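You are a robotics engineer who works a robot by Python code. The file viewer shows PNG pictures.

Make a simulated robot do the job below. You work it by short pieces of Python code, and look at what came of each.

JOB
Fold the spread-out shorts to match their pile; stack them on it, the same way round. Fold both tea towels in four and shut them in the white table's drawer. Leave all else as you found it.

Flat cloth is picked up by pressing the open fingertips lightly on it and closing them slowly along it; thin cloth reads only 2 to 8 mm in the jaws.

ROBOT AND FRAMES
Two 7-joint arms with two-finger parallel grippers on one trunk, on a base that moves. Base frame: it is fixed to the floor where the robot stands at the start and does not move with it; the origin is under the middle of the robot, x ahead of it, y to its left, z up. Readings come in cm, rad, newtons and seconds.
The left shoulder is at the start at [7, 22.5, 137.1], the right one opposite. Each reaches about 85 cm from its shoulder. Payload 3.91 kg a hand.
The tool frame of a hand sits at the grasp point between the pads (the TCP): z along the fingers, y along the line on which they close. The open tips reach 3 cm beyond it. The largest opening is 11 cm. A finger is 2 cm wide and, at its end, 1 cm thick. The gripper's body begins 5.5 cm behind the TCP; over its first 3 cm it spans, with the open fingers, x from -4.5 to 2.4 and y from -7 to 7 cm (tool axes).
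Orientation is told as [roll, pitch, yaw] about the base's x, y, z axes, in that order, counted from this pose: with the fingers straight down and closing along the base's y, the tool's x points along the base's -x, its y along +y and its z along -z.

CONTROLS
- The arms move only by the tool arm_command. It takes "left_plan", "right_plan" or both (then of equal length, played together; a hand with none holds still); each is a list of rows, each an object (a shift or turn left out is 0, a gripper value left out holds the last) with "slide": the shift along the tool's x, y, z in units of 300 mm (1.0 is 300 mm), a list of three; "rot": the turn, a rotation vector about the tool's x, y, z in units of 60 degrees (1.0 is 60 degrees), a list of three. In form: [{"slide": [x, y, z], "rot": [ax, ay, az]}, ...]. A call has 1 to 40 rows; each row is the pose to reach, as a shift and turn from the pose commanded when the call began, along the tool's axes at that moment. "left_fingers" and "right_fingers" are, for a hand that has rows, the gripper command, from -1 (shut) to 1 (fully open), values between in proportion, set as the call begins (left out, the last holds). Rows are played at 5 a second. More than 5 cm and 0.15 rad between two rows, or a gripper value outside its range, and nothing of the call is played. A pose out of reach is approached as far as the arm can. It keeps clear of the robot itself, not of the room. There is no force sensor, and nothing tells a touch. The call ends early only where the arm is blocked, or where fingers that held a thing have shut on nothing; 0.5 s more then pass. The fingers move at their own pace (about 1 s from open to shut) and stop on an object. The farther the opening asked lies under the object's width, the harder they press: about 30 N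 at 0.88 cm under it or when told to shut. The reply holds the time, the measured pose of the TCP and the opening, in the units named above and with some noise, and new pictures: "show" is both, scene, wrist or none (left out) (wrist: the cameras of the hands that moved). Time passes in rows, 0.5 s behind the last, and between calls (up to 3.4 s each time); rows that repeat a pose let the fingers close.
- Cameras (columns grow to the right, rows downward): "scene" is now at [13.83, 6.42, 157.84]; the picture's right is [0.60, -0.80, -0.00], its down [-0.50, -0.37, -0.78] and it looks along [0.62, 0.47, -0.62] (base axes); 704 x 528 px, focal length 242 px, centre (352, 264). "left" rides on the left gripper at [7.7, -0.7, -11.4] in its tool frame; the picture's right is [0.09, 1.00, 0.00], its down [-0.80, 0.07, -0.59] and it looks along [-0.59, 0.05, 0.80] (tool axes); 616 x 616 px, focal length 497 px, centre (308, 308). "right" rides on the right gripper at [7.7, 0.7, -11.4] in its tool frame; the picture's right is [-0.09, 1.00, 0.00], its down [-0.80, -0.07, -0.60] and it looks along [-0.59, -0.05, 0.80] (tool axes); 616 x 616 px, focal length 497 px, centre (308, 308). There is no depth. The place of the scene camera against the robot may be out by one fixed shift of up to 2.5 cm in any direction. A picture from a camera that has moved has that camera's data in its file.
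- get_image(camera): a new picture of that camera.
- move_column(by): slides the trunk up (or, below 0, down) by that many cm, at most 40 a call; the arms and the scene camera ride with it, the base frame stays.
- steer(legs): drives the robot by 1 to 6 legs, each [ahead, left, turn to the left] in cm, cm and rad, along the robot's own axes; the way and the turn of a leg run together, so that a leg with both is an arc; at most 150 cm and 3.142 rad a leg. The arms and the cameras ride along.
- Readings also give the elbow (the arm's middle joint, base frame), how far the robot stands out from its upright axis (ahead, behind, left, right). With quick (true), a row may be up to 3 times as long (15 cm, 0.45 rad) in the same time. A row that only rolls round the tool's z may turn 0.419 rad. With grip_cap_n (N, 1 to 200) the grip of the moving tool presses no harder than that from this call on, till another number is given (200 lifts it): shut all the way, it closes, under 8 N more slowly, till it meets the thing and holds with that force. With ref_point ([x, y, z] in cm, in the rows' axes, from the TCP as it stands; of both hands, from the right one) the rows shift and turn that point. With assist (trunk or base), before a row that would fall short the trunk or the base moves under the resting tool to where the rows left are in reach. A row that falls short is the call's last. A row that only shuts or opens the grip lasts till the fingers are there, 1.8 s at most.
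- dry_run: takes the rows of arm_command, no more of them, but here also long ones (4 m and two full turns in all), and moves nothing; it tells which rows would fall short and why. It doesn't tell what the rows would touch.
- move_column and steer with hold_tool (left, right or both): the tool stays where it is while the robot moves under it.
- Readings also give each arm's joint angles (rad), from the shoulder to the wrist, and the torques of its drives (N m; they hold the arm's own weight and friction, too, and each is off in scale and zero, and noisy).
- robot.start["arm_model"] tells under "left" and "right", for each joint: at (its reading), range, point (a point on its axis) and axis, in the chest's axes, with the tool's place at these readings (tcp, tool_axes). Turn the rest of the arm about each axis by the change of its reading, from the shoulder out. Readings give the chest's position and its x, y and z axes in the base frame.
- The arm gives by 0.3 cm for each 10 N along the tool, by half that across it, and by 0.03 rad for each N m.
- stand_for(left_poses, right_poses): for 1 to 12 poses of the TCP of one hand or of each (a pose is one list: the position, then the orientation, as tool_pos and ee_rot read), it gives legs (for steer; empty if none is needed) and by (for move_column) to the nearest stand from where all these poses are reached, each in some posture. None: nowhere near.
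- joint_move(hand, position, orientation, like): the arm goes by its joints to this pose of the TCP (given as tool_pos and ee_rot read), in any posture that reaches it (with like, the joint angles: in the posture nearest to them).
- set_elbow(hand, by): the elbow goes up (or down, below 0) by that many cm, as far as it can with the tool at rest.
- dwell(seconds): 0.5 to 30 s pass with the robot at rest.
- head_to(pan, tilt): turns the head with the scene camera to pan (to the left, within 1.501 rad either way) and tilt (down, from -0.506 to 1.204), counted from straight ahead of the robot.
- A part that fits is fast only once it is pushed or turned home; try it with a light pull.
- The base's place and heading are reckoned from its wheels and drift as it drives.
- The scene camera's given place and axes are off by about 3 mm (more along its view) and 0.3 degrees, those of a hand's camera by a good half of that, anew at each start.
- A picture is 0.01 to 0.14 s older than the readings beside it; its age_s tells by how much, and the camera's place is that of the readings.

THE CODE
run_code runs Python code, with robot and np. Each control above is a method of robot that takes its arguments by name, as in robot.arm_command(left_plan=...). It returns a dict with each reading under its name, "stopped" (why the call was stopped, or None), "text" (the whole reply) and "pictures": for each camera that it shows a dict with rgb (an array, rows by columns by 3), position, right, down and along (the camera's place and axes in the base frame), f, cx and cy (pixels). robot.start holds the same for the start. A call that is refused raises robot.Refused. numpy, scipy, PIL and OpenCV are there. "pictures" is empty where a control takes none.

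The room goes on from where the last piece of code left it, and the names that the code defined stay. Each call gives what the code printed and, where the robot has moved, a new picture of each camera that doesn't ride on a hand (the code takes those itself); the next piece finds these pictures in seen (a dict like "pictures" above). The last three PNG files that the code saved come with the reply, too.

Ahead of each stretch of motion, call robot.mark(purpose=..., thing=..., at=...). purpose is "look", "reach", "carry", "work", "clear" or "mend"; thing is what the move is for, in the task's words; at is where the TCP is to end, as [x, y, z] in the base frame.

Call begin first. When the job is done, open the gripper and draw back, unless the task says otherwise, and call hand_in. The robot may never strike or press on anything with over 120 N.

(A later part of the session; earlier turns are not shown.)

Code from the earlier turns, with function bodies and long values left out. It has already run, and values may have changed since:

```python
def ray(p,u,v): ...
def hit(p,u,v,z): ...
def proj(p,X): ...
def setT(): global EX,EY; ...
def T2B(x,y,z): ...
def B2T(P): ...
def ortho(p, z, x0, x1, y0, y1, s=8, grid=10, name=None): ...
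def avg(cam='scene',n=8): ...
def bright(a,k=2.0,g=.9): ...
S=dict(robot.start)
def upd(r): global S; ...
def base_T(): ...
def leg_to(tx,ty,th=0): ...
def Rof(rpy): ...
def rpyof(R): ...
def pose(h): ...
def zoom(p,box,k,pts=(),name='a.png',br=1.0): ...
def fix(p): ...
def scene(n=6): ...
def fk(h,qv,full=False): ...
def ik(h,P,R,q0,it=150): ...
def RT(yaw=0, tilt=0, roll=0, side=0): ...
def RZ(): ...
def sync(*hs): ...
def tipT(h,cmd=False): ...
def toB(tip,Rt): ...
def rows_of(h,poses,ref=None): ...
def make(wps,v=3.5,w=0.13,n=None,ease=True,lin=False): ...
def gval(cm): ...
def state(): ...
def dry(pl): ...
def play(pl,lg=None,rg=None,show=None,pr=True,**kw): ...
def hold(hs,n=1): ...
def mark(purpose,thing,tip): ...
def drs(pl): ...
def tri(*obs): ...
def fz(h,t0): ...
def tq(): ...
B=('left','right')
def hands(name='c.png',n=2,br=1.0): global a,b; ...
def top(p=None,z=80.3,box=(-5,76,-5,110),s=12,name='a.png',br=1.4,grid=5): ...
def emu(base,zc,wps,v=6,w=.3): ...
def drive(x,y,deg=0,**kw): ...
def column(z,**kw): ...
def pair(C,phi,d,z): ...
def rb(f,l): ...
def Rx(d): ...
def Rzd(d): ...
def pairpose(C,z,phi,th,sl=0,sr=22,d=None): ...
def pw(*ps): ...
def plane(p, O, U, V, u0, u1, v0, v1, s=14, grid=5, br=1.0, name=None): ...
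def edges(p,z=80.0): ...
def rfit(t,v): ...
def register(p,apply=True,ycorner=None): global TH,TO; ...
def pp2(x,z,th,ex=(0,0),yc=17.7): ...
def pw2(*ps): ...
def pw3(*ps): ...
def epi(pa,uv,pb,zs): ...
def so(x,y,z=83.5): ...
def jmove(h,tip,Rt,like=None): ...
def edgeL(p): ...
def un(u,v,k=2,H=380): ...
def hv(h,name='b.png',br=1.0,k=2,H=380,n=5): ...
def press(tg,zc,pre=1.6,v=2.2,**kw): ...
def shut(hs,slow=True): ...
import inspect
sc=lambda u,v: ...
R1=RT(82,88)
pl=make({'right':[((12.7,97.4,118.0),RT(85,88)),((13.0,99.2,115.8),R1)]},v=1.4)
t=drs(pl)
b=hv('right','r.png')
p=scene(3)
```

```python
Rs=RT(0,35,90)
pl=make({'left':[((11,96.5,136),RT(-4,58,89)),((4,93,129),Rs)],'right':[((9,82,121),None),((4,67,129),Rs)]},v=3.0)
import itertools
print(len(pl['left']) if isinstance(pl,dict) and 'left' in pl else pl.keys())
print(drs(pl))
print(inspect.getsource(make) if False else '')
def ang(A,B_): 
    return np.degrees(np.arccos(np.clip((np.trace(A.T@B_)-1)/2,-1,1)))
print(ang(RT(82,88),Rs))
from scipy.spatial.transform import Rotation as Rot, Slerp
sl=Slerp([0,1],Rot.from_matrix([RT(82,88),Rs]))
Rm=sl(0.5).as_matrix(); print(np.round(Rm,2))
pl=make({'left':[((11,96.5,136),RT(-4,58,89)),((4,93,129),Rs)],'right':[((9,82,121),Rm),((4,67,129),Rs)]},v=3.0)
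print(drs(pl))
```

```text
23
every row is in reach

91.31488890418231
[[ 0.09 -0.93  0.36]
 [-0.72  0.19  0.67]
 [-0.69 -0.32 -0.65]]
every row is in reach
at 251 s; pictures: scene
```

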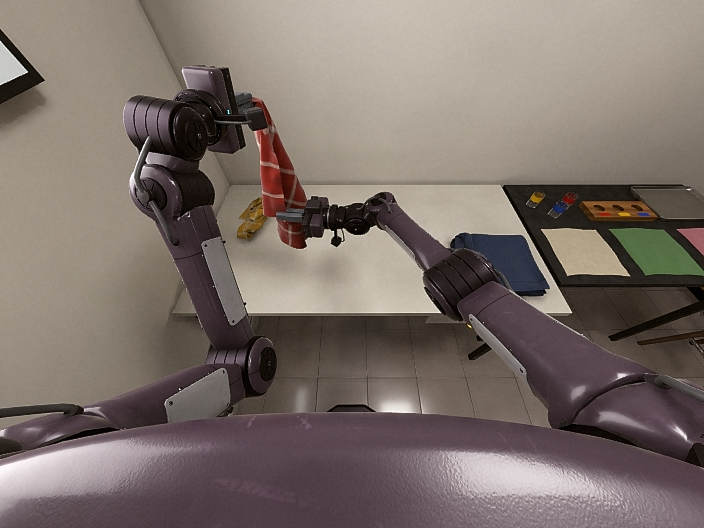

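```python
Rs=RT(0,48,90)
Rm=Slerp([0,1],Rot.from_matrix([RT(82,88),Rs]))(0.5).as_matrix()
pl=make({'left':[((10,96.5,136),RT(-4,63,89)),((2,93,129),Rs)],'right':[((8,82,121),Rm),((2,67,129),Rs)]},v=3.0)
t=drs(pl); print(t)
if t.startswith('every'):
    mark('work','red tea towel: spread it between the hands',(2,67,129))
    play(pl)
```

```text
every row is in reach
left tip [  2.04  93.1  128.99] err [ 0.04  0.1  -0.01] z [ 0.74 -0.   -0.67] y [-0.67  0.   -0.74] gap 0.22 q [ 0.28  0.2  -0.35  2.36 -0.12 -1.77  2.09] tq [10.39 -0.27  2.35  4.96  0.31  0.82 -0.04]
right tip [  1.97  67.12 128.96] err [-0.03  0.12 -0.04] z [ 0.74  0.   -0.67] y [-0.67 -0.   -0.74] gap 0.18 q [ 1.94  0.75 -1.69  2.29 -1.46 -0.55  1.53] tq [ 7.48 -0.91  7.16 -2.29 -0.1  -0.72  0.  ]
base [-49.23  80.05  -0.  ] chest z 144.12 t 255.7
at 256 s; pictures: scene
```

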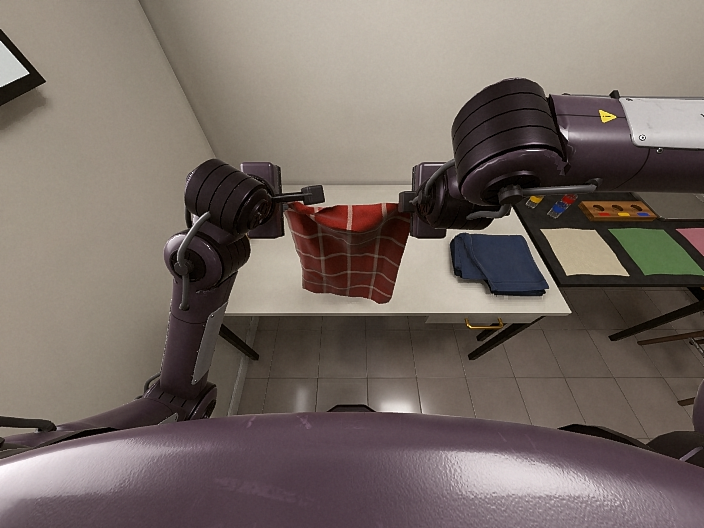

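```python
p=scene(3); zoom(p,(230,100,470,340),k=4,name='s.png'); hands('h.png',1.0)
```

```text
Traceback (most recent call last):
  File "code95", line 1, in <module>
    p=scene(3); zoom(p,(230,100,470,340),k=4,name='s.png'); hands('h.png',1.0)
                                                            ~~~~~^^^^^^^^^^^^^
  File "code17", line 6, in hands
    a=avg('left',n);b=avg('right',n)
  File "code5", line 3, in avg
    fr=[robot.get_image(camera=cam)['pictures'][cam] for i in range(n)]
                                                              ~~~~~^^^
TypeError: 'float' object cannot be interpreted as an integer
at 256 s; pictures: s.png
```

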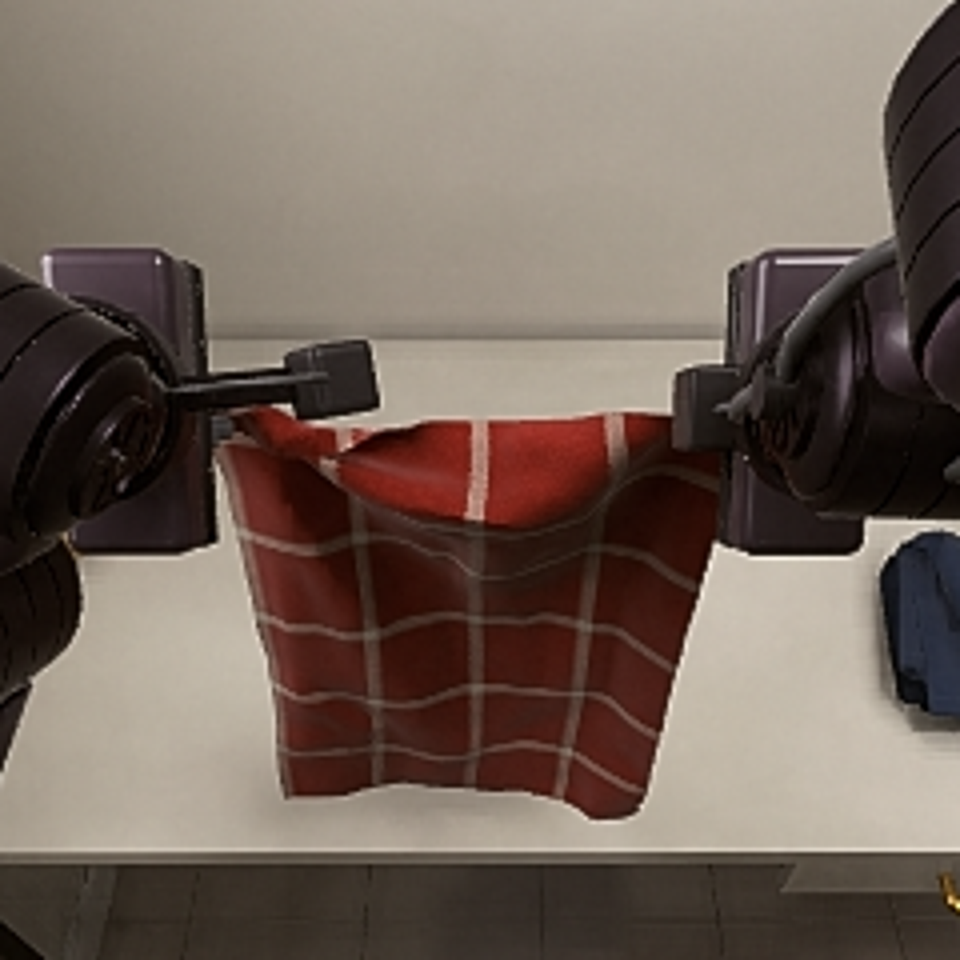

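```python
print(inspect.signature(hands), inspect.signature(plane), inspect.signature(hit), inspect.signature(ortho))
hands('h.png')
s4=lambda u,v:(230+u/4,100+v/4)
def hitx(p,u,v,x):
    o=B2T(np.array(p['position'])); 
    d=np.array(p['along'])+(u-p['cx'])/p['f']*np.array(p['right'])+(v-p['cy'])/p['f']*np.array(p['down'])
    d=B2T(np.array(p['position'])+d)-o
    return o+d*(x-o[0])/d[0]
for uv in [(287,797),(378,785),(470,787),(563,797),(640,815),(472,750),(475,690),(477,620),(480,560),(480,420),(225,445),(720,455)]:
    print(uv,np.round(hitx(p,*s4(*uv),3),1))
print([ (h,np.round(B2T(np.array(S[h+'_elbow'])),1)) for h in B] if 'left_elbow' in S else list(S.keys()))
```

```text
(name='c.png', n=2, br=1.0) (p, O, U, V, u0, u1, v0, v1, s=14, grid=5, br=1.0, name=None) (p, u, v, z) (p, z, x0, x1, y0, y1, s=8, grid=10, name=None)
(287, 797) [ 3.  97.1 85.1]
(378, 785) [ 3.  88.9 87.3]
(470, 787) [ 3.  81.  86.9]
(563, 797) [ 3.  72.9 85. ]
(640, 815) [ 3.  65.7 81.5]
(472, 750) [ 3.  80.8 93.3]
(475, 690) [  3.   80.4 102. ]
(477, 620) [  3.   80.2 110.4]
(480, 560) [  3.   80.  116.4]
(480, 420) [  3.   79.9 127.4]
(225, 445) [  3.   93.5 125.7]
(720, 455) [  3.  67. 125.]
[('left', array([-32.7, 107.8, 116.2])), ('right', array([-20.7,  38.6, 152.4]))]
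at 258 s; pictures: h.png
```

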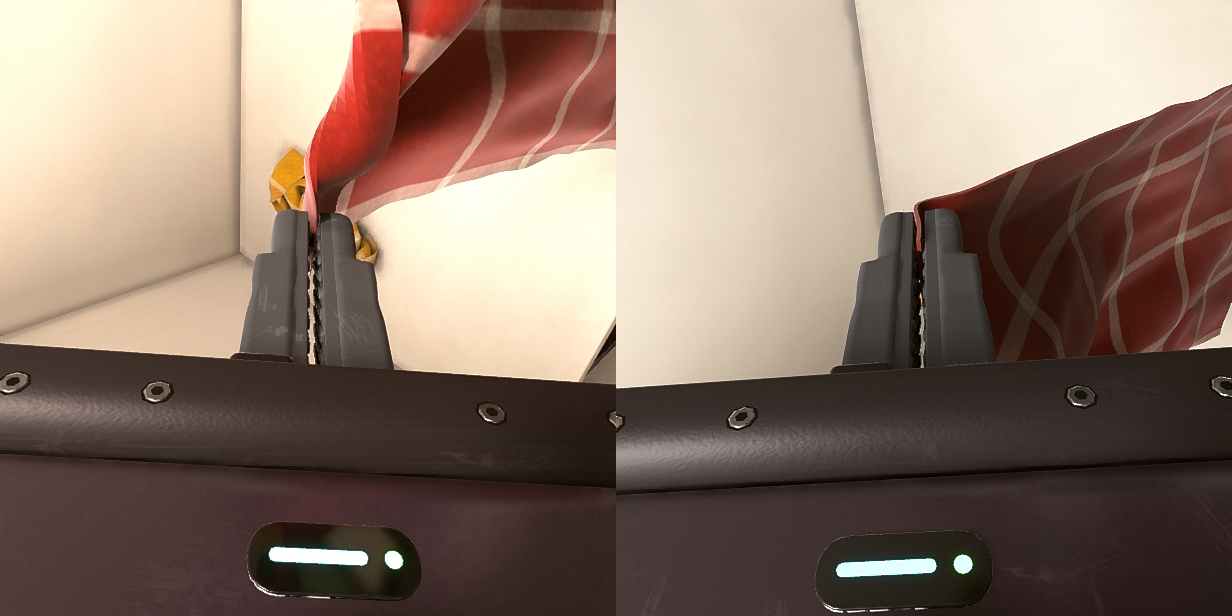

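```python
def Ry(d): return Rot.from_euler('y',d,degrees=True).as_matrix()
print(np.round(RT(0,48,90),2)); print(np.round(RT(0,48,90)@Ry(40),2))
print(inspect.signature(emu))
print([ (j['range']) for j in robot.start['arm_model']['left']['joints']] if 'joints' in robot.start['arm_model']['left'] else robot.start['arm_model']['left'].keys())
YC=80; D=14.4
def two(x,z,tilt,sw=40,D=D,YC=YC):
    return ((x,YC+D,z),RT(0,tilt,90)@Ry(sw)),((x,YC-D,z),RT(0,tilt,90))
def mk2(ws,**kw):
    return make({'left':[w[0] for w in ws],'right':[w[1] for w in ws]},**kw)
ws=[two(-4,127,42,20,14),two(-4,110,32,35),two(14,100,38),two(30,92,42)]
pl=mk2(ws,v=3.2); print(len(pl['left']),drs(pl))
```

```text
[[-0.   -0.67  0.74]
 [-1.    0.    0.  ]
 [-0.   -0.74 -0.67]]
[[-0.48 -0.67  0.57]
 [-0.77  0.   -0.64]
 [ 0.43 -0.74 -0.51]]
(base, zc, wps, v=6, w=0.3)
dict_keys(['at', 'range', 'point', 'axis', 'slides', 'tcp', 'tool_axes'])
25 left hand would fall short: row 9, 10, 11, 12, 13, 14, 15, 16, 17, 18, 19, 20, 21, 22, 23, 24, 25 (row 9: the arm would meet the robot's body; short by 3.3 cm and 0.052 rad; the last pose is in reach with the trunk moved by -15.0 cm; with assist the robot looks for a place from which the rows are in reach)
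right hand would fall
at 258 s; pictures: scene
```

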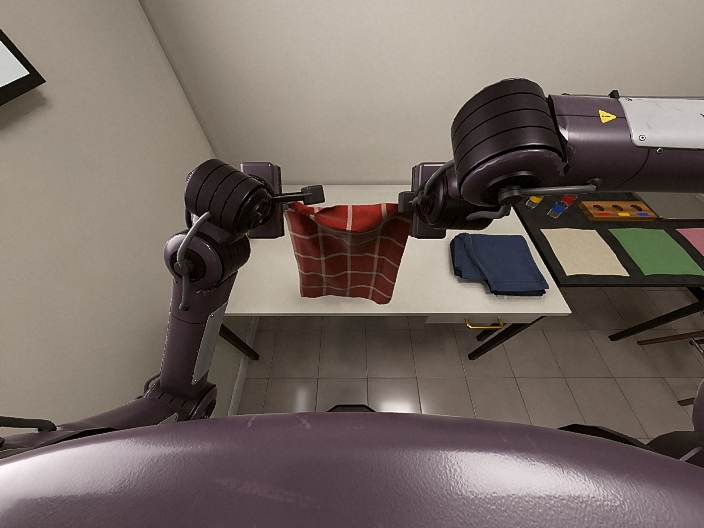

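```python
for dz in (17,20):
    ws=[two(-4,128,45,25,14),two(14,101+dz,42),two(30,92+dz,45),two(37,90+dz,50),two(20,99+dz,55),two(-1,82+dz,65)]
    pl=mk2(ws,v=4.0); print(dz,len(pl['left']),robot.dry_run(left_plan=pl['left'],right_plan=pl['right'])['text'][:900] if isinstance(pl['left'],list) and isinstance(pl['left'][0],dict) else drs(pl))
print(robot.start['arm_model']['left']['range'])
```

```text
17 32 left hand would fall short: row 8, 9, 10, 11, 12, 13, 14, 15, 16, 17, 18, 19, 20, 21, 22, 23, 24, 25, 26, 27, 28, 29, 30, 31, 32 (row 8: the arm would meet the robot's body; short by 2.0 cm and 0.017 rad; another posture of the arm reaches the last pose; with assist the robot looks for a place from which the rows are in reach)
r
20 32 left hand would fall short: row 8, 9, 10, 11, 12, 13, 14, 15, 16, 17, 18, 19, 20, 21, 22, 23, 24, 25, 26, 27, 28, 29, 30, 31, 32 (row 8: the arm would meet the robot's body; short by 1.6 cm and 0.017 rad; another posture of the arm reaches the last pose; with assist the robot looks for a place from which the rows are in reach)
[[-1.15192, 2.96706], [-0.40143, 2.56563], [-2.56563, 2.56563], [0.03491, 2.51327], [-1.46608, 1.46608], [-2.00713, 2.00713], [-3.00197, 3.00197]]
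at 258 s; pictures: scene
```

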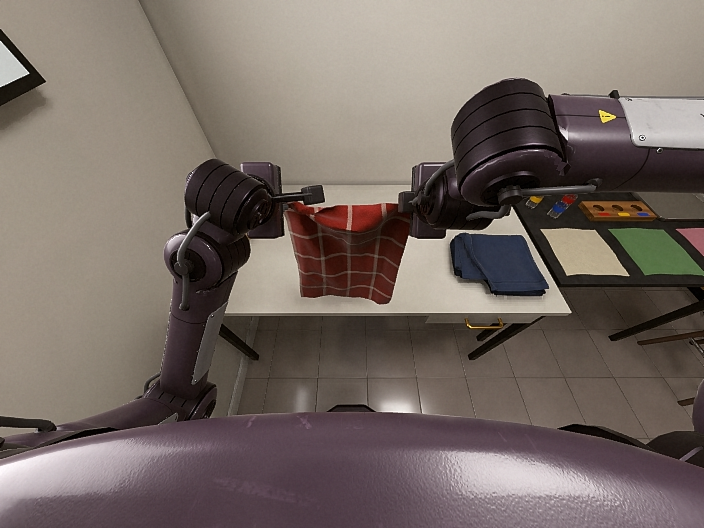

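```python
mark('work','red tea towel: lay it on the table',(2,93,129))
r=robot.set_elbow(hand='left',by=9); upd(r); print(r['stopped'])
r=robot.set_elbow(hand='right',by=-24); upd(r); print(r['stopped'])
state()
print([ (h,np.round(B2T(np.array(S[h+'_elbow'])),1)) for h in B])
for dz in (17,):
    ws=[two(-4,128,45,25,14),two(14,101+dz,42),two(30,92+dz,45),two(37,90+dz,50),two(20,99+dz,55),two(-1,82+dz,65)]
    pl=mk2(ws,v=4.0); print(dz,len(pl['left']),drs(pl))
```

```text
None
None
left tip [  2.01  93.14 129.  ] err [ 0.01  0.14 -0.  ] z [ 0.74 -0.   -0.67] y [-0.67  0.   -0.74] gap 0.22 q [ 0.68  0.61 -0.92  2.33  0.96 -1.84  1.66] tq [11.39  0.88  6.88  3.83  0.    0.94 -0.02]
right tip [  1.92  67.21 128.98] err [-0.08  0.21 -0.02] z [ 0.74  0.   -0.67] y [-0.67 -0.   -0.74] gap 0.18 q [ 1.94  0.74 -1.68  2.29 -1.47 -0.55  1.53] tq [ 7.03 -0.34  6.8  -2.83  0.05 -0.8  -0.03]
base [-49.23  80.05  -0.  ] chest z 144.04 t 259.7
[('left', array([-25.7, 118.6, 125. ])), ('right', array([-20.7,  38.7, 152.4]))]
17 32 left hand would fall short: row 8, 9, 10, 11, 12, 13, 14, 15, 16, 17, 18, 19, 20, 21, 22, 23, 24, 25, 26, 27, 28, 29, 30, 31, 32 (row 8: the arm would meet the robot's body; short by 1.5 cm and 0.017 rad; another posture of the arm reaches the last pose; with assist the robot looks for a place from which the rows are in reach)
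r
at 260 s; pictures: scene
```

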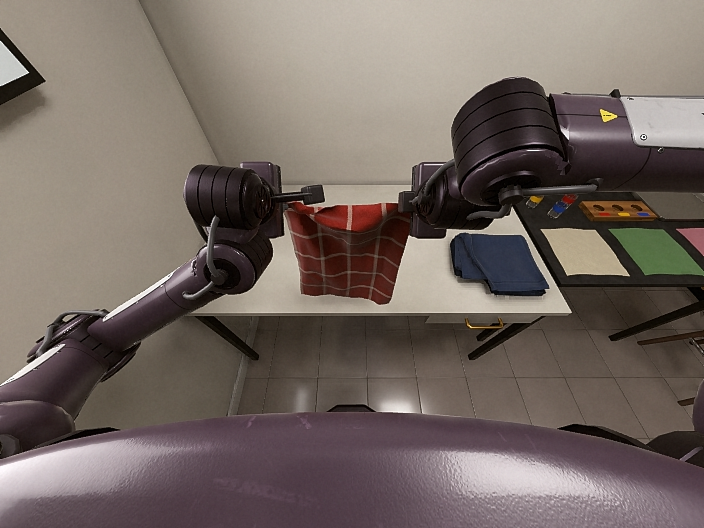

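```python
def rows(pl):
    return pl
print(type(pl['left']), pl['left'][0])
def full(pl):
    kw={h+'_plan':pl[h] for h in pl}
    try: return robot.dry_run(**kw)['text'].split('\n')
    except Exception as e: return [str(e)]
import re
def short(pl):
    t=drs(pl); return t
dz=17
for nm,ws in {
 'noswing':[two(-4,128,48,0,14),two(14,101+dz,48,0),two(30,92+dz,48,0),two(37,90+dz,50,0),two(20,99+dz,55,0),two(-1,82+dz,65,0)],
 'late':[two(-4,128,55,0,14),two(14,101+dz,55,10),two(30,92+dz,50,35),two(37,90+dz,50),two(20,99+dz,55),two(-1,82+dz,65)],
 'tilt':[two(-3,128,65,25,14),two(14,101+dz,60,35),two(30,92+dz,50),two(37,90+dz,50),two(20,99+dz,55),two(-1,82+dz,65)],
 }.items():
    pl=mk2(ws,v=4.0); print(nm,len(pl['left']))
    for h in B:
        print('  ',h,re.sub(r'row (\d+), [\d, ]+',r'row \1.. ',drs({h:pl[h]})))
```

```text
<class 'list'> (array([ 69.92,  70.73, 131.01]), array([[ 0.29, -0.64,  0.71],
       [-0.96, -0.21,  0.2 ],
       [ 0.03, -0.74, -0.67]]))
noswing 30
   left left hand would fall short: row 9.. (row 9: the arm would meet the robot's body; short by 2.0 cm and 0.0 rad; another posture of the arm reaches the last pose; with assist the robot looks for a place from which the rows are in reach)
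   right right hand would fall short: row 16 (row 16: the arm is stretched; short by 1.4 cm and 0.017 rad; another posture of the arm reaches the last pose; with assist the robot looks for a place from which the rows are in reach)
late 30
   left left hand would fall short: row 3.. (row 3: joint 4 at its end (1 is at the shoulder); short by 1.6 cm and 0.052 rad; another posture of the arm reaches the last pose; with assist the robot looks for a place from which the rows are in reach)
   right right hand would fall short: row 3.. (row 3: joint 4, 5 at its end (1 is at the shoulder); short by 1.0 cm and 0.035 rad; another posture of the arm reaches the last pose; with assist the robot looks for a place from which the rows are in reach)
tilt 33
   left left hand would fall short: row 4.. (row 4: joint 4, 5 at its end (1 is at the shoulder); short by 1.0 cm and 0.087 rad; another posture of the arm reaches the last pose; with assist the robot looks for a place from which
   right right hand would fall short: row 4.. (row 4: joint 4, 5 at its end (1 is at the shoulder); short by 0.3 cm and 0.017 rad; another posture of the arm reaches the last pose; with assist the robot looks for a place from which the rows are in reach)
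at 260 s; pictures: scene
```

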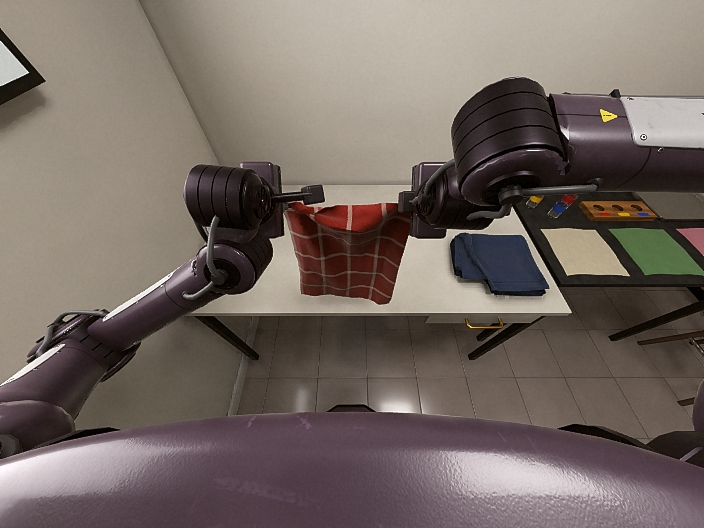

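```python
def chk(ws,v=4.0):
    pl=mk2(ws,v=v); out=[]
    for h in B:
        out.append(h+': '+re.sub(r'row (\d+), [\d, ]+',r'row \1.. ',drs({h:pl[h]}))[:150])
    print(len(pl['left']),'\n   '.join(out))
chk([two(4,122,48,20),two(12,110,48,40),two(22,105,48,40)])
chk([two(8,124,48,20),two(18,118,48,40),two(28,109,48,40)])
chk([two(2,120,48,20),two(2,110,48,40),two(22,105,48,40)])
chk([two(2,120,48,0),two(2,110,48,0),two(22,105,48,0)])
chk([two(-1,127,45,20),two(-4,112,45,40),two(15,100,45,40)])
```

```text
11 left: left hand would fall short: row 4.. (row 4: the arm would meet the robot's body; short by 1.8 cm and 0.07 rad; another posture of the arm reaches the 
   right: every row is in reach
11 left: left hand would fall short: row 4.. (row 4: the arm would meet the robot's body; short by 2.0 cm and 0.07 rad; another posture of the arm reaches the 
   right: every row is in reach
14 left: left hand would fall short: row 4.. (row 4: the arm would meet the robot's body; short by 1.3 cm and 0.052 rad; another posture of the arm reaches the
   right: every row is in reach
13 left: every row is in reach
   right: every row is in reach
15 left: left hand would fall short: row 6.. (row 6: the arm would meet the robot's body; short by 1.9 cm and 0.035 rad; another posture of the arm reaches the
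   right: every row is in reach
at 260 s; pictures: scene
```

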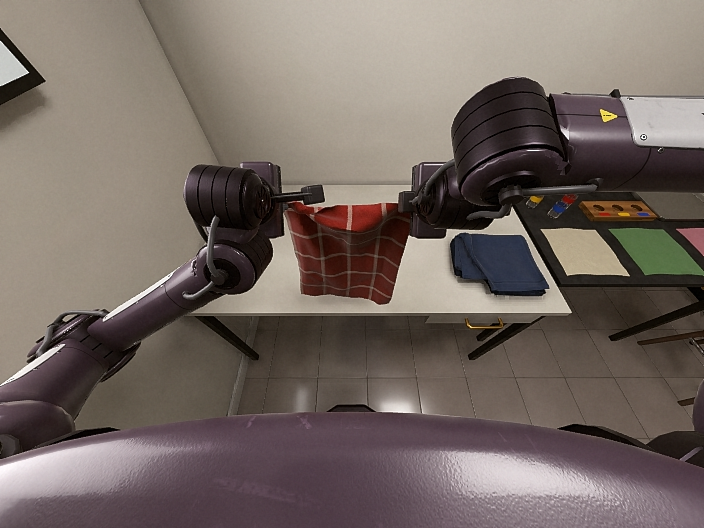

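```python
chk([two(-3,127,45,0),two(-4,110,45,0),two(15,101,45,0),two(24,105,48,40)])
chk([two(-3,127,45,0),two(-4,110,35,0),two(15,101,45,15),two(24,105,48,40)])
chk([two(-3,127,45,0),two(-4,114,35,0),two(6,106,45,30),two(18,105,48,40)])
chk([two(-3,127,45,0),two(-4,110,35,0),two(4,105,45,40)])
```

```text
20 left: every row is in reach
   right: every row is in reach
18 left: every row is in reach
   right: every row is in reach
15 left: every row is in reach
   right: every row is in reach
14 left: every row is in reach
   right: every row is in reach
at 260 s; pictures: scene
```

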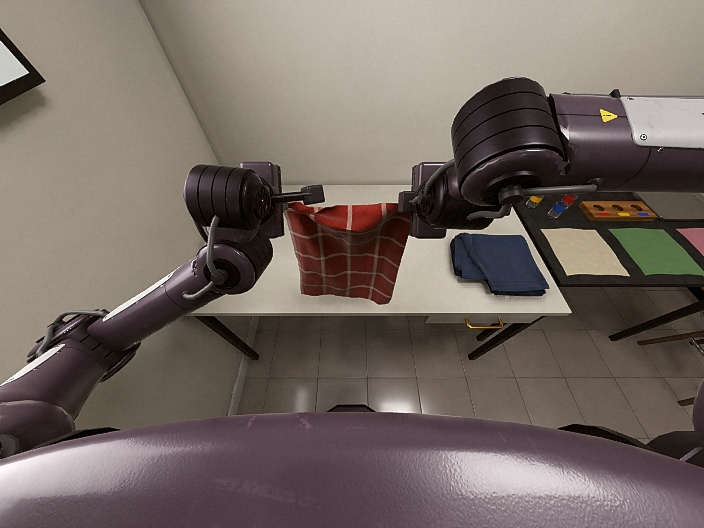

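```python
ws=[two(-3.5,128,45,0,13.8),two(-5,113,37,0,14),two(6,108,45,35,14.3)]
pl=mk2(ws,v=2.8); t=drs(pl); print(t)
if t.startswith('every'):
    mark('work','red tea towel: lay it on the table',(6,65.7,108))
    play(pl)
    p=scene(2); zoom(p,(230,160,470,400),k=4,name='s.png'); hands('h.png')
```

```text
every row is in reach
left tip [  6.06  94.32 108.05] err [0.06 0.02 0.05] z [ 0.58 -0.58 -0.58] y [-0.71 -0.   -0.71] gap 0.22 q [ 0.09  0.09  0.28  1.75 -1.28 -0.67  2.46] tq [10.68  1.83  0.72  7.53  0.44  0.89 -0.05]
right tip [  5.97  65.83 107.91] err [-0.03  0.13 -0.09] z [ 0.71 -0.01 -0.71] y [-0.71 -0.   -0.71] gap 0.18 q [ 1.69  0.66 -2.2   1.97 -0.68 -0.85  1.08] tq [ 8.43 -0.35  6.8  -0.06  0.54 -0.75 -0.04]
base [-49.23  80.05  -0.  ] chest z 144.03 t 265.7
at 266 s; pictures: scene, s.png, h.png
```

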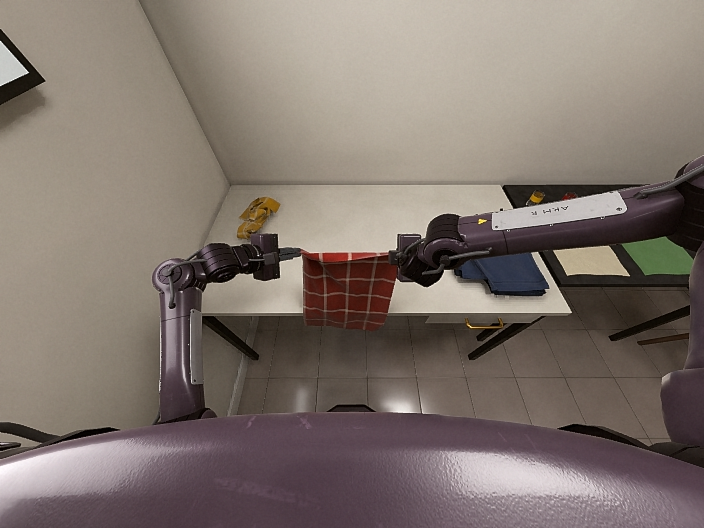

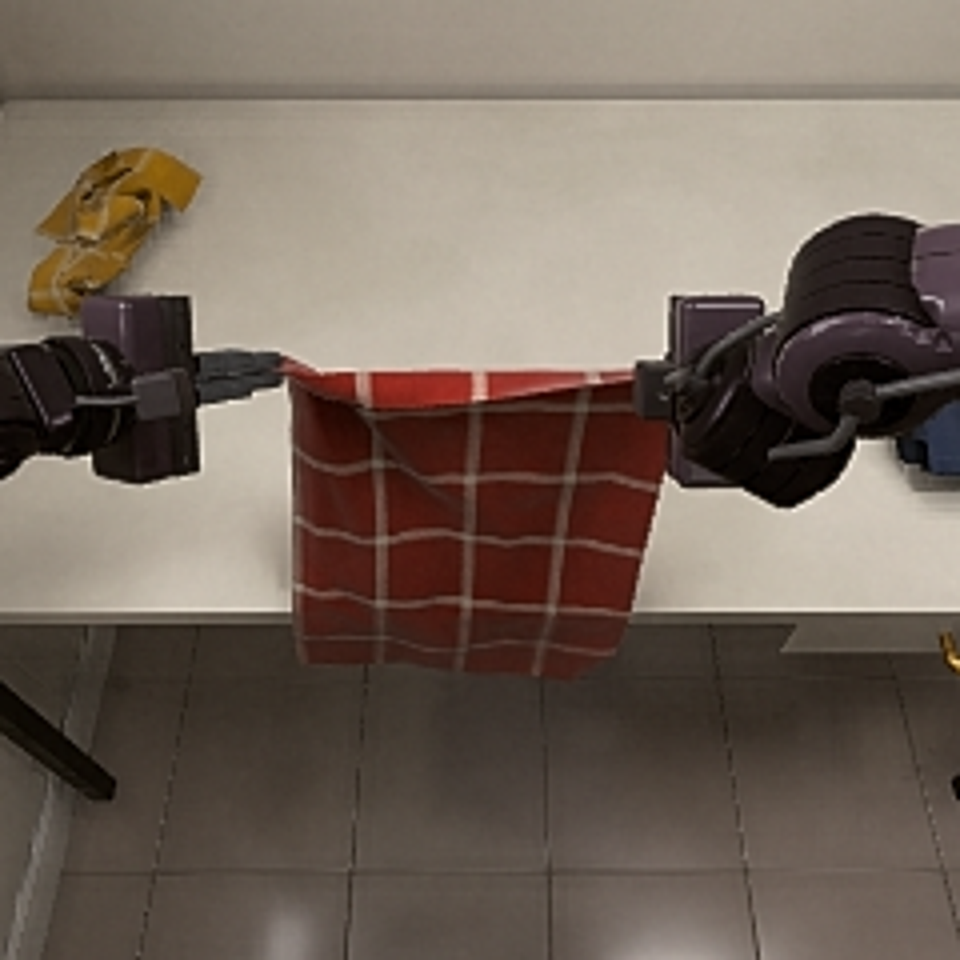

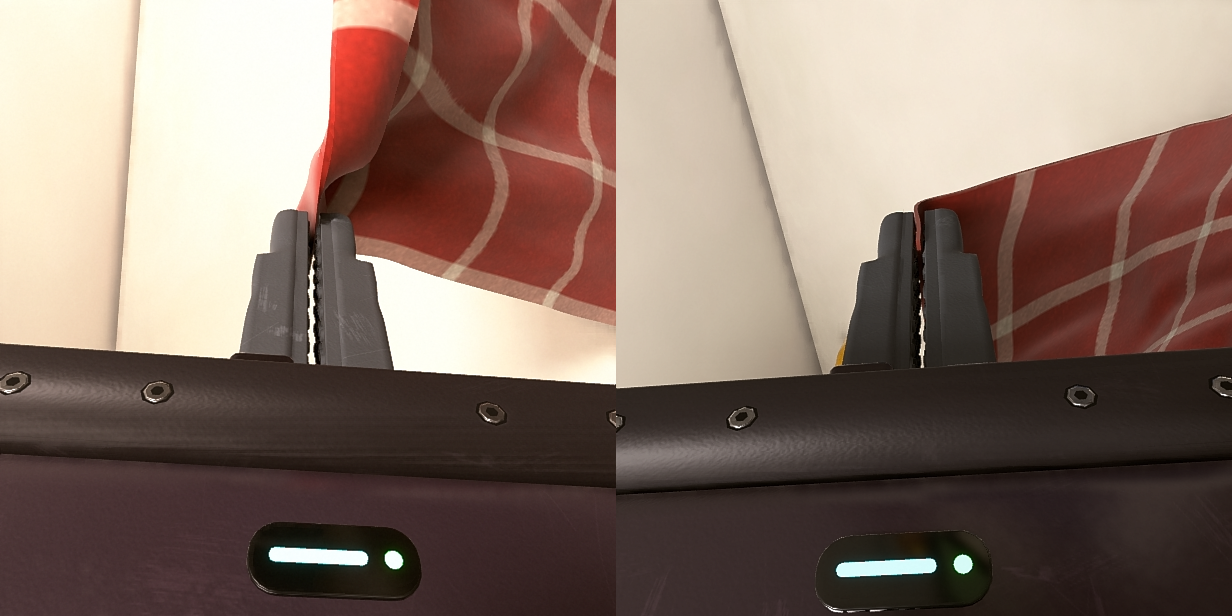

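```python
D=14.3
for dz in (16,20):
  for xm in (33,36):
    print(dz,xm,end=' ')
    chk([two(20,91+dz,48,35,D),two(xm,90+dz,52,35,D),two(20,98+dz,58,35,D),two(-1,82+dz,68,35,D)])
```

```text
16 33 21 left: left hand would fall short: row 8.. (row 8: the arm is stretched; short by 0.8 cm and 0.0 rad; another posture of the arm reaches the last pose; with 
   right: every row is in reach
16 36 23 left: left hand would fall short: row 8.. (row 8: the arm is stretched; short by 1.6 cm and 0.0 rad; another posture of the arm reaches the last pose; with 
   right: every row is in reach
20 33 21 left: every row is in reach
   right: every row is in reach
20 36 23 left: left hand would fall short: row 9.. (row 9: the arm is stretched; short by 2.3 cm and 0.017 rad; another posture of the arm reaches the last pose; wit
   right: every row is in reach
at 268 s; pictures: scene
```

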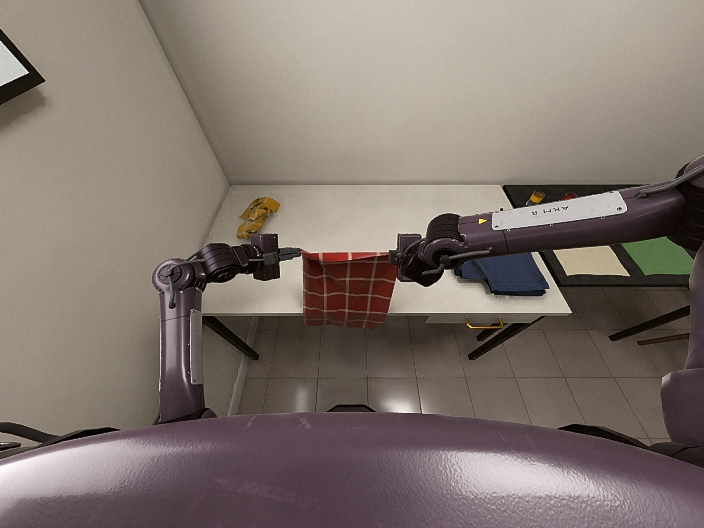

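```python
for dz,dx in ((16,6),(18,6),(16,8)):
    print(dz,dx,end=' ')
    chk([two(22-dx,91+dz,48,35,D),two(38-dx,90+dz,52,35,D),two(20-dx,98+dz,58,35,D),two(-1-dx,82+dz,65,35,D)])
```

```text
16 6 22 left: every row is in reach
   right: every row is in reach
18 6 22 left: every row is in reach
   right: every row is in reach
16 8 22 left: every row is in reach
   right: every row is in reach
at 268 s; pictures: scene
```

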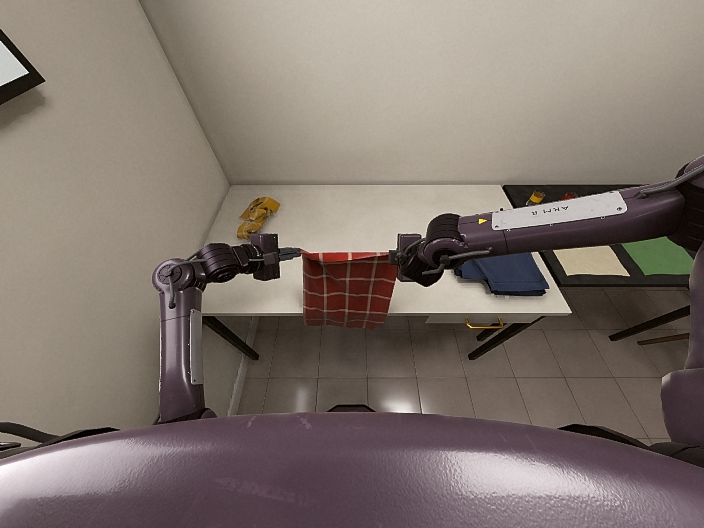

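```python
mark('work','red tea towel: lay it on the table',(32,65.7,90))
column(128); drive(-43.2,80.05,0); state()
pl=mk2([two(22,91,48,35,D),two(32,90,50,35,D)],v=2.4); t=drs(pl); print(t)
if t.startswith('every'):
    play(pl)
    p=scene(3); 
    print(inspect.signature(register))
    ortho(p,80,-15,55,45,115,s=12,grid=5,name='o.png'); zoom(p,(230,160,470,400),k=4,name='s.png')
```

```text
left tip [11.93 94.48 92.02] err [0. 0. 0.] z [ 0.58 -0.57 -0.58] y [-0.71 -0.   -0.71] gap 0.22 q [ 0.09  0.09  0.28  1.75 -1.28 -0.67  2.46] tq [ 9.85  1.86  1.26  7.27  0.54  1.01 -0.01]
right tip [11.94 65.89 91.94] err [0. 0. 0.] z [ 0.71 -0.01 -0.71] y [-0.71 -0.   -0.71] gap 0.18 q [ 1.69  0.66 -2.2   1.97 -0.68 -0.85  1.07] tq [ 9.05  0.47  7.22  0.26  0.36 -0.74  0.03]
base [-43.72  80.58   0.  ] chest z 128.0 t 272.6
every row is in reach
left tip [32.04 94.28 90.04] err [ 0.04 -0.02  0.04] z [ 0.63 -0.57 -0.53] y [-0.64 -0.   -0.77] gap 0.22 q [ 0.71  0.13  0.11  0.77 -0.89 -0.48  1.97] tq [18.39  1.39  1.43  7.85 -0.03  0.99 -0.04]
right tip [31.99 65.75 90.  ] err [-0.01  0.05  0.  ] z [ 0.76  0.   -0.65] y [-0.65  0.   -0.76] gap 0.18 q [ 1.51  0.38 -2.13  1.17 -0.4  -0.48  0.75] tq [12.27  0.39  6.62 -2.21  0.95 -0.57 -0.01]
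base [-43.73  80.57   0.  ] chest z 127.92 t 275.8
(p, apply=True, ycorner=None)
at 276 s; pictures: scene, o.png, s.png
```

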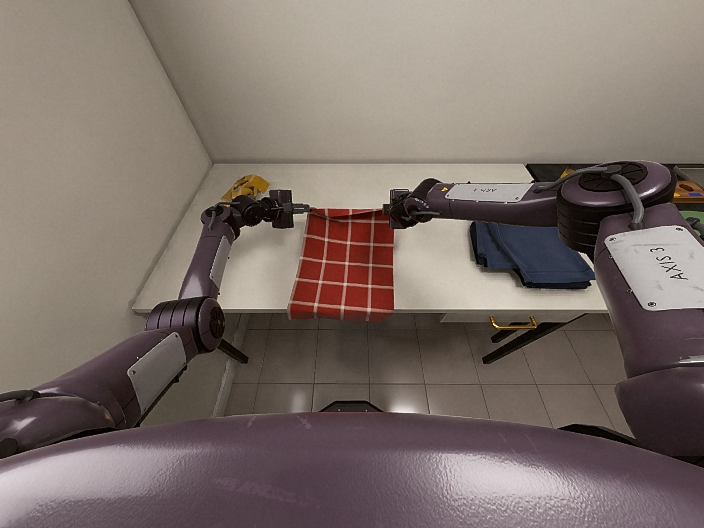

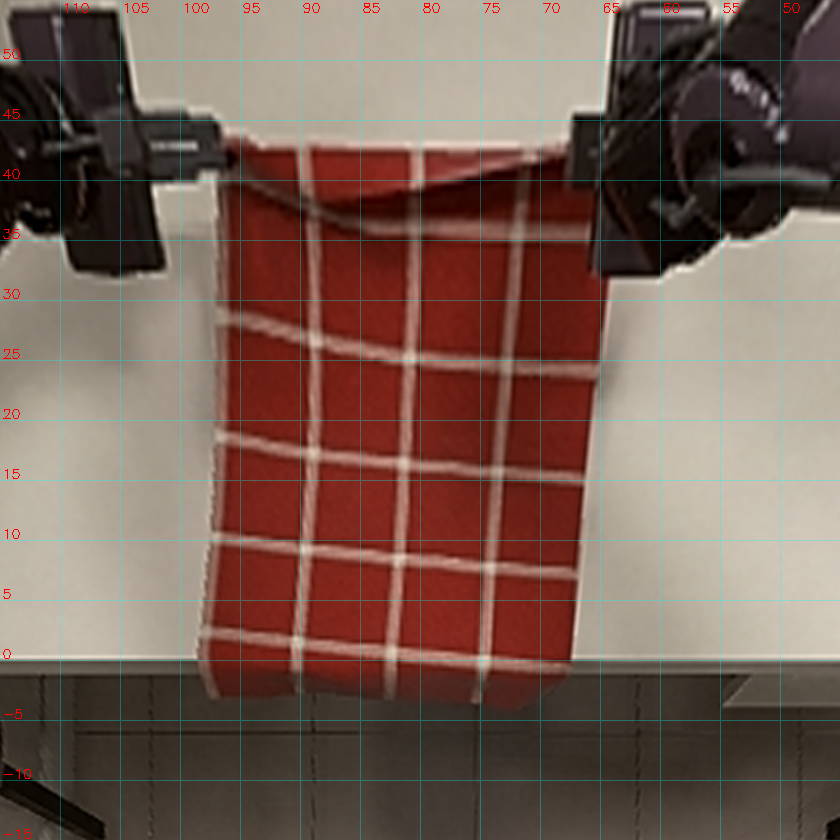

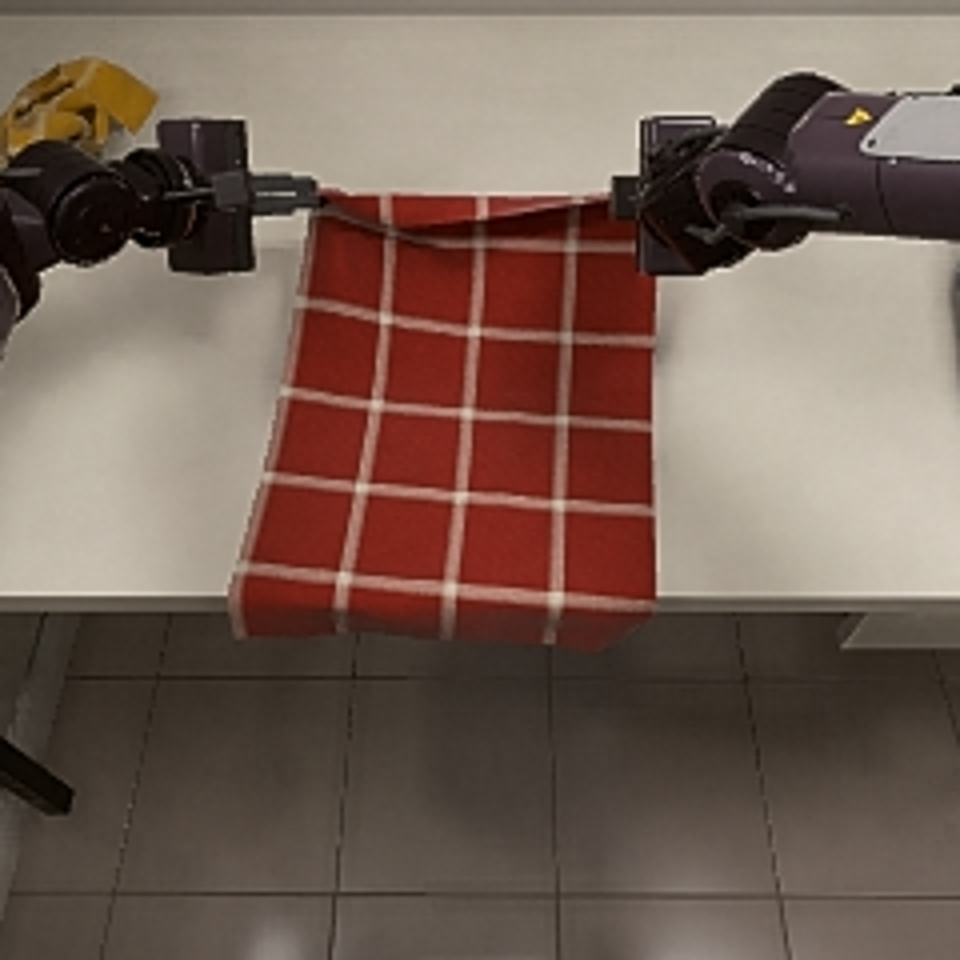

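```python
a=avg('left',4); b=avg('right',4)
zoom(a,(200,0,616,330),3,name='l.png'); zoom(b,(200,0,616,360),3,name='r.png',br=1.2)
zoom(p,(290,190,410,240),10,name='s.png')
```

```text
at 276 s; pictures: l.png, r.png, s.png
```

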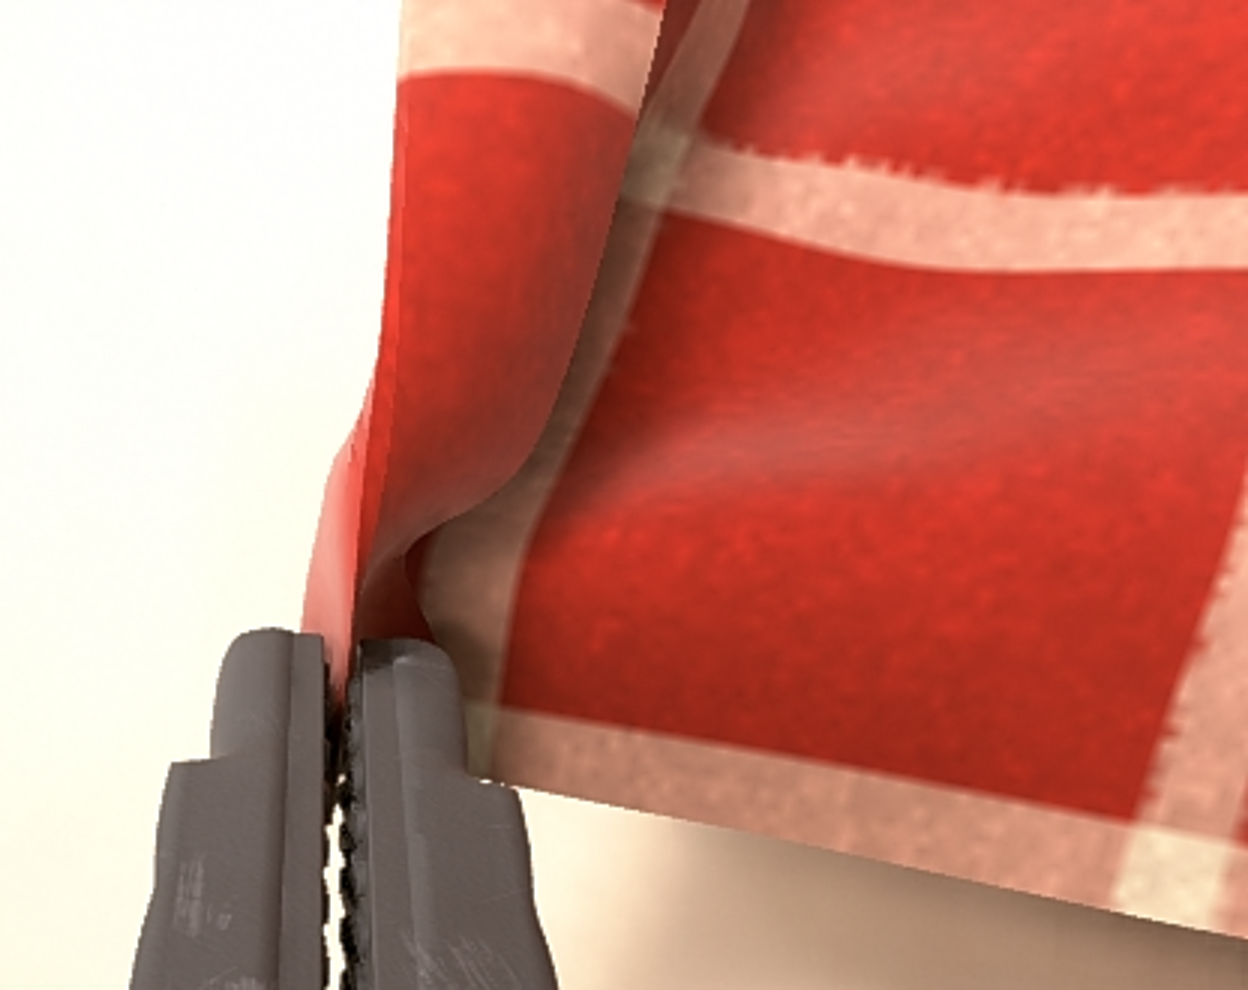

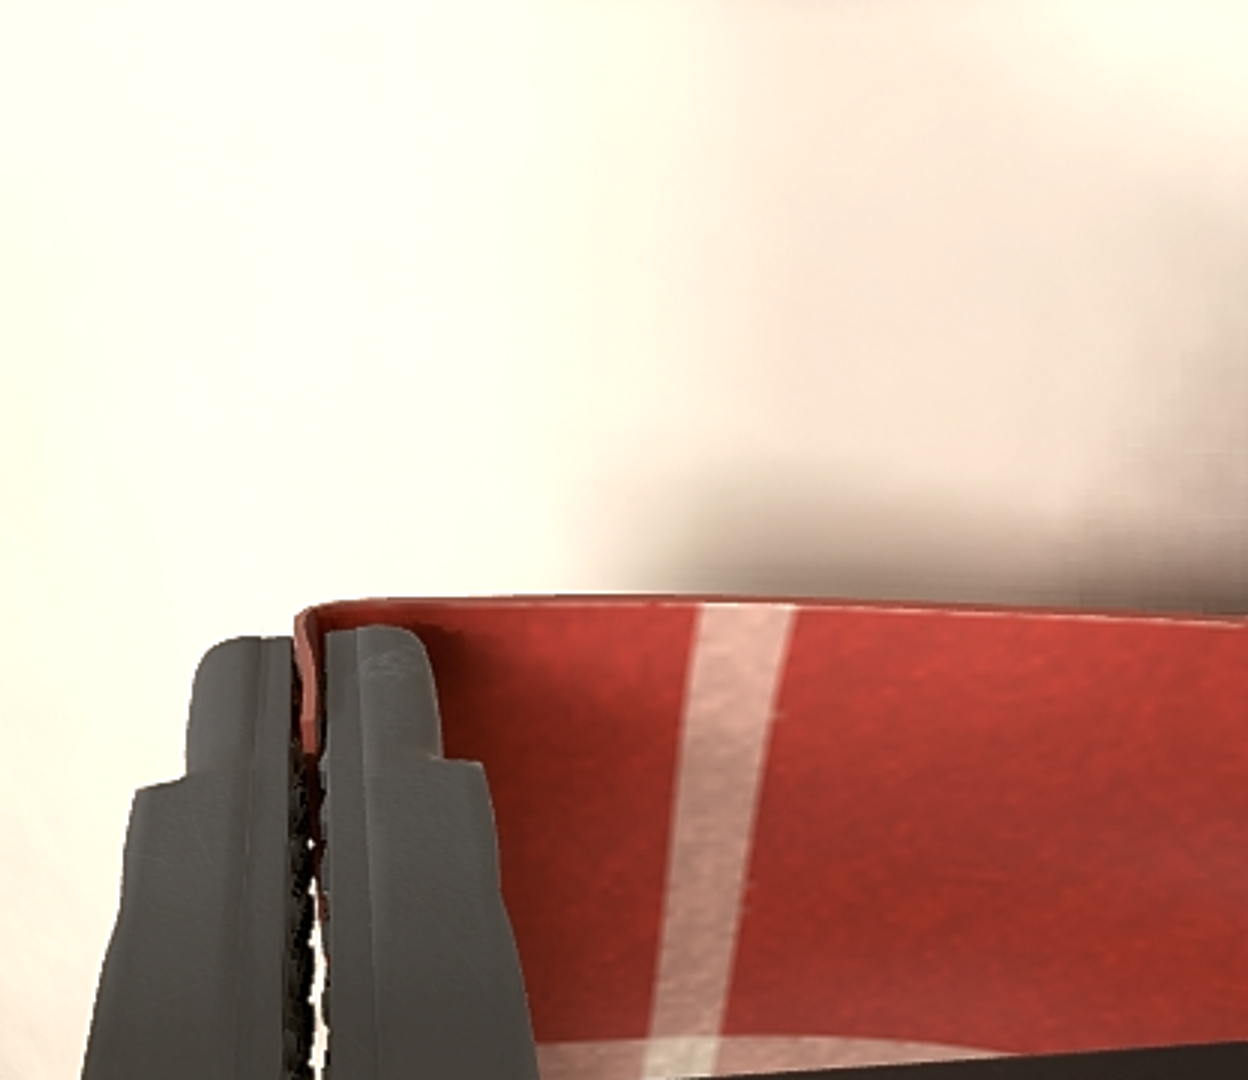

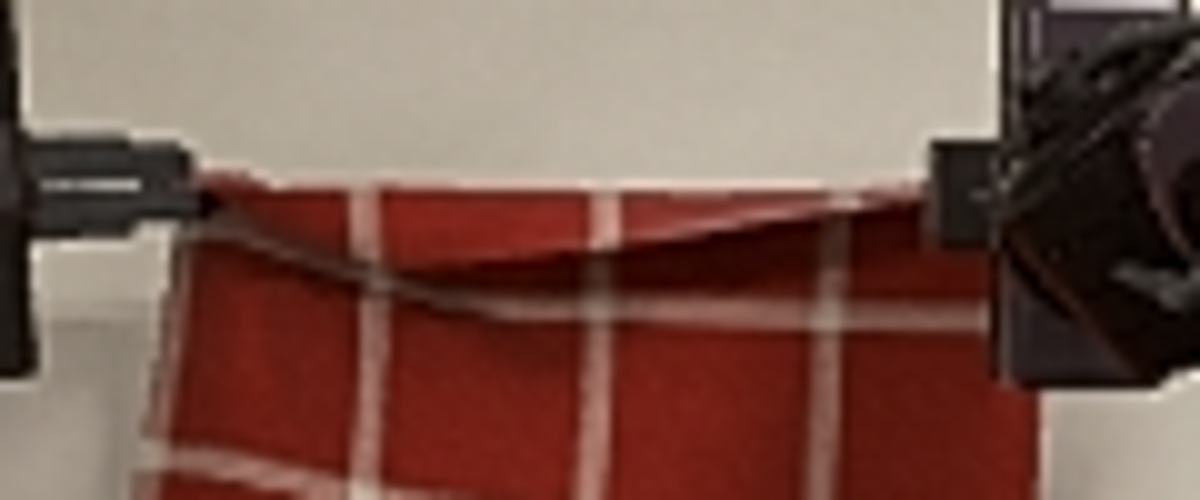

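```python
L3=lambda u,v:(200+u/3,v/3); s10=lambda u,v:(290+u/10,190+v/10)
print('5th stripe at E1',tri((a,*L3(485,770)),(p,*s10(185,225))))
print('5th x long1',tri((a,*L3(655,160)),(p,*s10(375,283))))
print('4th at E1',tri((a,*L3(1165,905)),(p,*s10(142,452))))
print('flap edge long1',tri((a,*L3(652,55)),(p,*s10(372,268))))
print('crease long1',tri((a,*L3(402,30)),(p,*s10(365,190))))
print('right 5th x long3',tri((b,*L3(683,1055)),(p,*s10(828,315))))
for z in (84,85,86,87): print(z,np.round(hit(b,*L3(745,605),z),1),np.round(hit(b,*L3(683,1055),z),1))
print(tipT('left'),tipT('right'))
```

```text
5th stripe at E1 (array([32.15, 94.63, 87.47]), [array([-5.5, -2.8]), array([-0.2,  0.6])])
5th x long1 (array([30.16, 87.92, 87.15]), [array([3.7, 1.1]), array([ 0.1, -0.4])])
4th at E1 (array([25.51, 95.84, 83.64]), [array([0.5, 0.9]), array([ 0.1, -0. ])])
flap edge long1 (array([29.1 , 87.83, 88.81]), [array([3.2, 0.9]), array([ 0.1, -0.3])])
crease long1 (array([30.5 , 87.99, 90.92]), [array([3.1, 0.3]), array([ 0. , -0.3])])
right 5th x long3 (array([30.17, 72.51, 85.53]), [array([ 0.7, -0.1]), array([-0. , -0.1])])
84 [108.9  55.5  84. ] [106.8  63.1  84. ]
85 [108.4  54.7  85. ] [106.5  61.8  85. ]
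86 [107.9  54.   86. ] [106.1  60.5  86. ]
87 [107.4  53.2  87. ] [105.8  59.2  87. ]
(array([32.04, 94.28, 90.04]), array([[-0.44, -0.64,  0.63],
       [-0.82, -0.  , -0.57],
       [ 0.37, -0.77, -0.53]])) (array([31.99, 65.75, 90.  ]), array([[-0.  , -0.65,  0.76],
       [-1.  ,  0.  ,  0.  ],
       [-0.  , -0.76, -0.65]]))
at 276 s; pictures: none, as the robot has not moved
```

```python
def LR(l,r,tilt,sw=35,yaw=0):
    return (tuple(l),RT(yaw,tilt,90)@Ry(sw)),(tuple(r),RT(yaw,tilt,90))
pl=mk2([LR((33.4,96.3,89.5),(36.2,67.9,89.5),50)],v=1.2); t=drs(pl); print(t)
if t.startswith('every'):
    play(pl)
    p=scene(4); print(register(p,apply=False))
    ortho(p,80,-15,55,45,115,s=12,grid=5,name='o.png'); zoom(p,(270,180,420,340),k=6,name='s.png')
```

```text
every row is in reach
left tip [33.4  96.33 89.53] err [0.   0.03 0.03] z [ 0.63 -0.57 -0.53] y [-0.64 -0.   -0.77] gap 0.22 q [ 0.81  0.17  0.12  0.58 -0.88 -0.42  1.89] tq [19.12  1.44  1.57  7.55 -0.3   0.93 -0.03]
right tip [36.16 67.95 89.54] err [-0.04  0.05  0.04] z [ 0.77  0.   -0.64] y [-0.64  0.   -0.77] gap 0.18 q [ 1.44  0.21 -2.12  0.86 -0.4  -0.36  0.73] tq [13.24  0.25  5.48 -3.28  1.04 -0.55 -0.01]
base [-43.73  80.57   0.  ] chest z 128.11 t 278.0
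front x0 -0.08 rot -0.05 deg n 23; right edge y0 -3.05 n 9
None
at 278 s; pictures: scene, o.png, s.png
```

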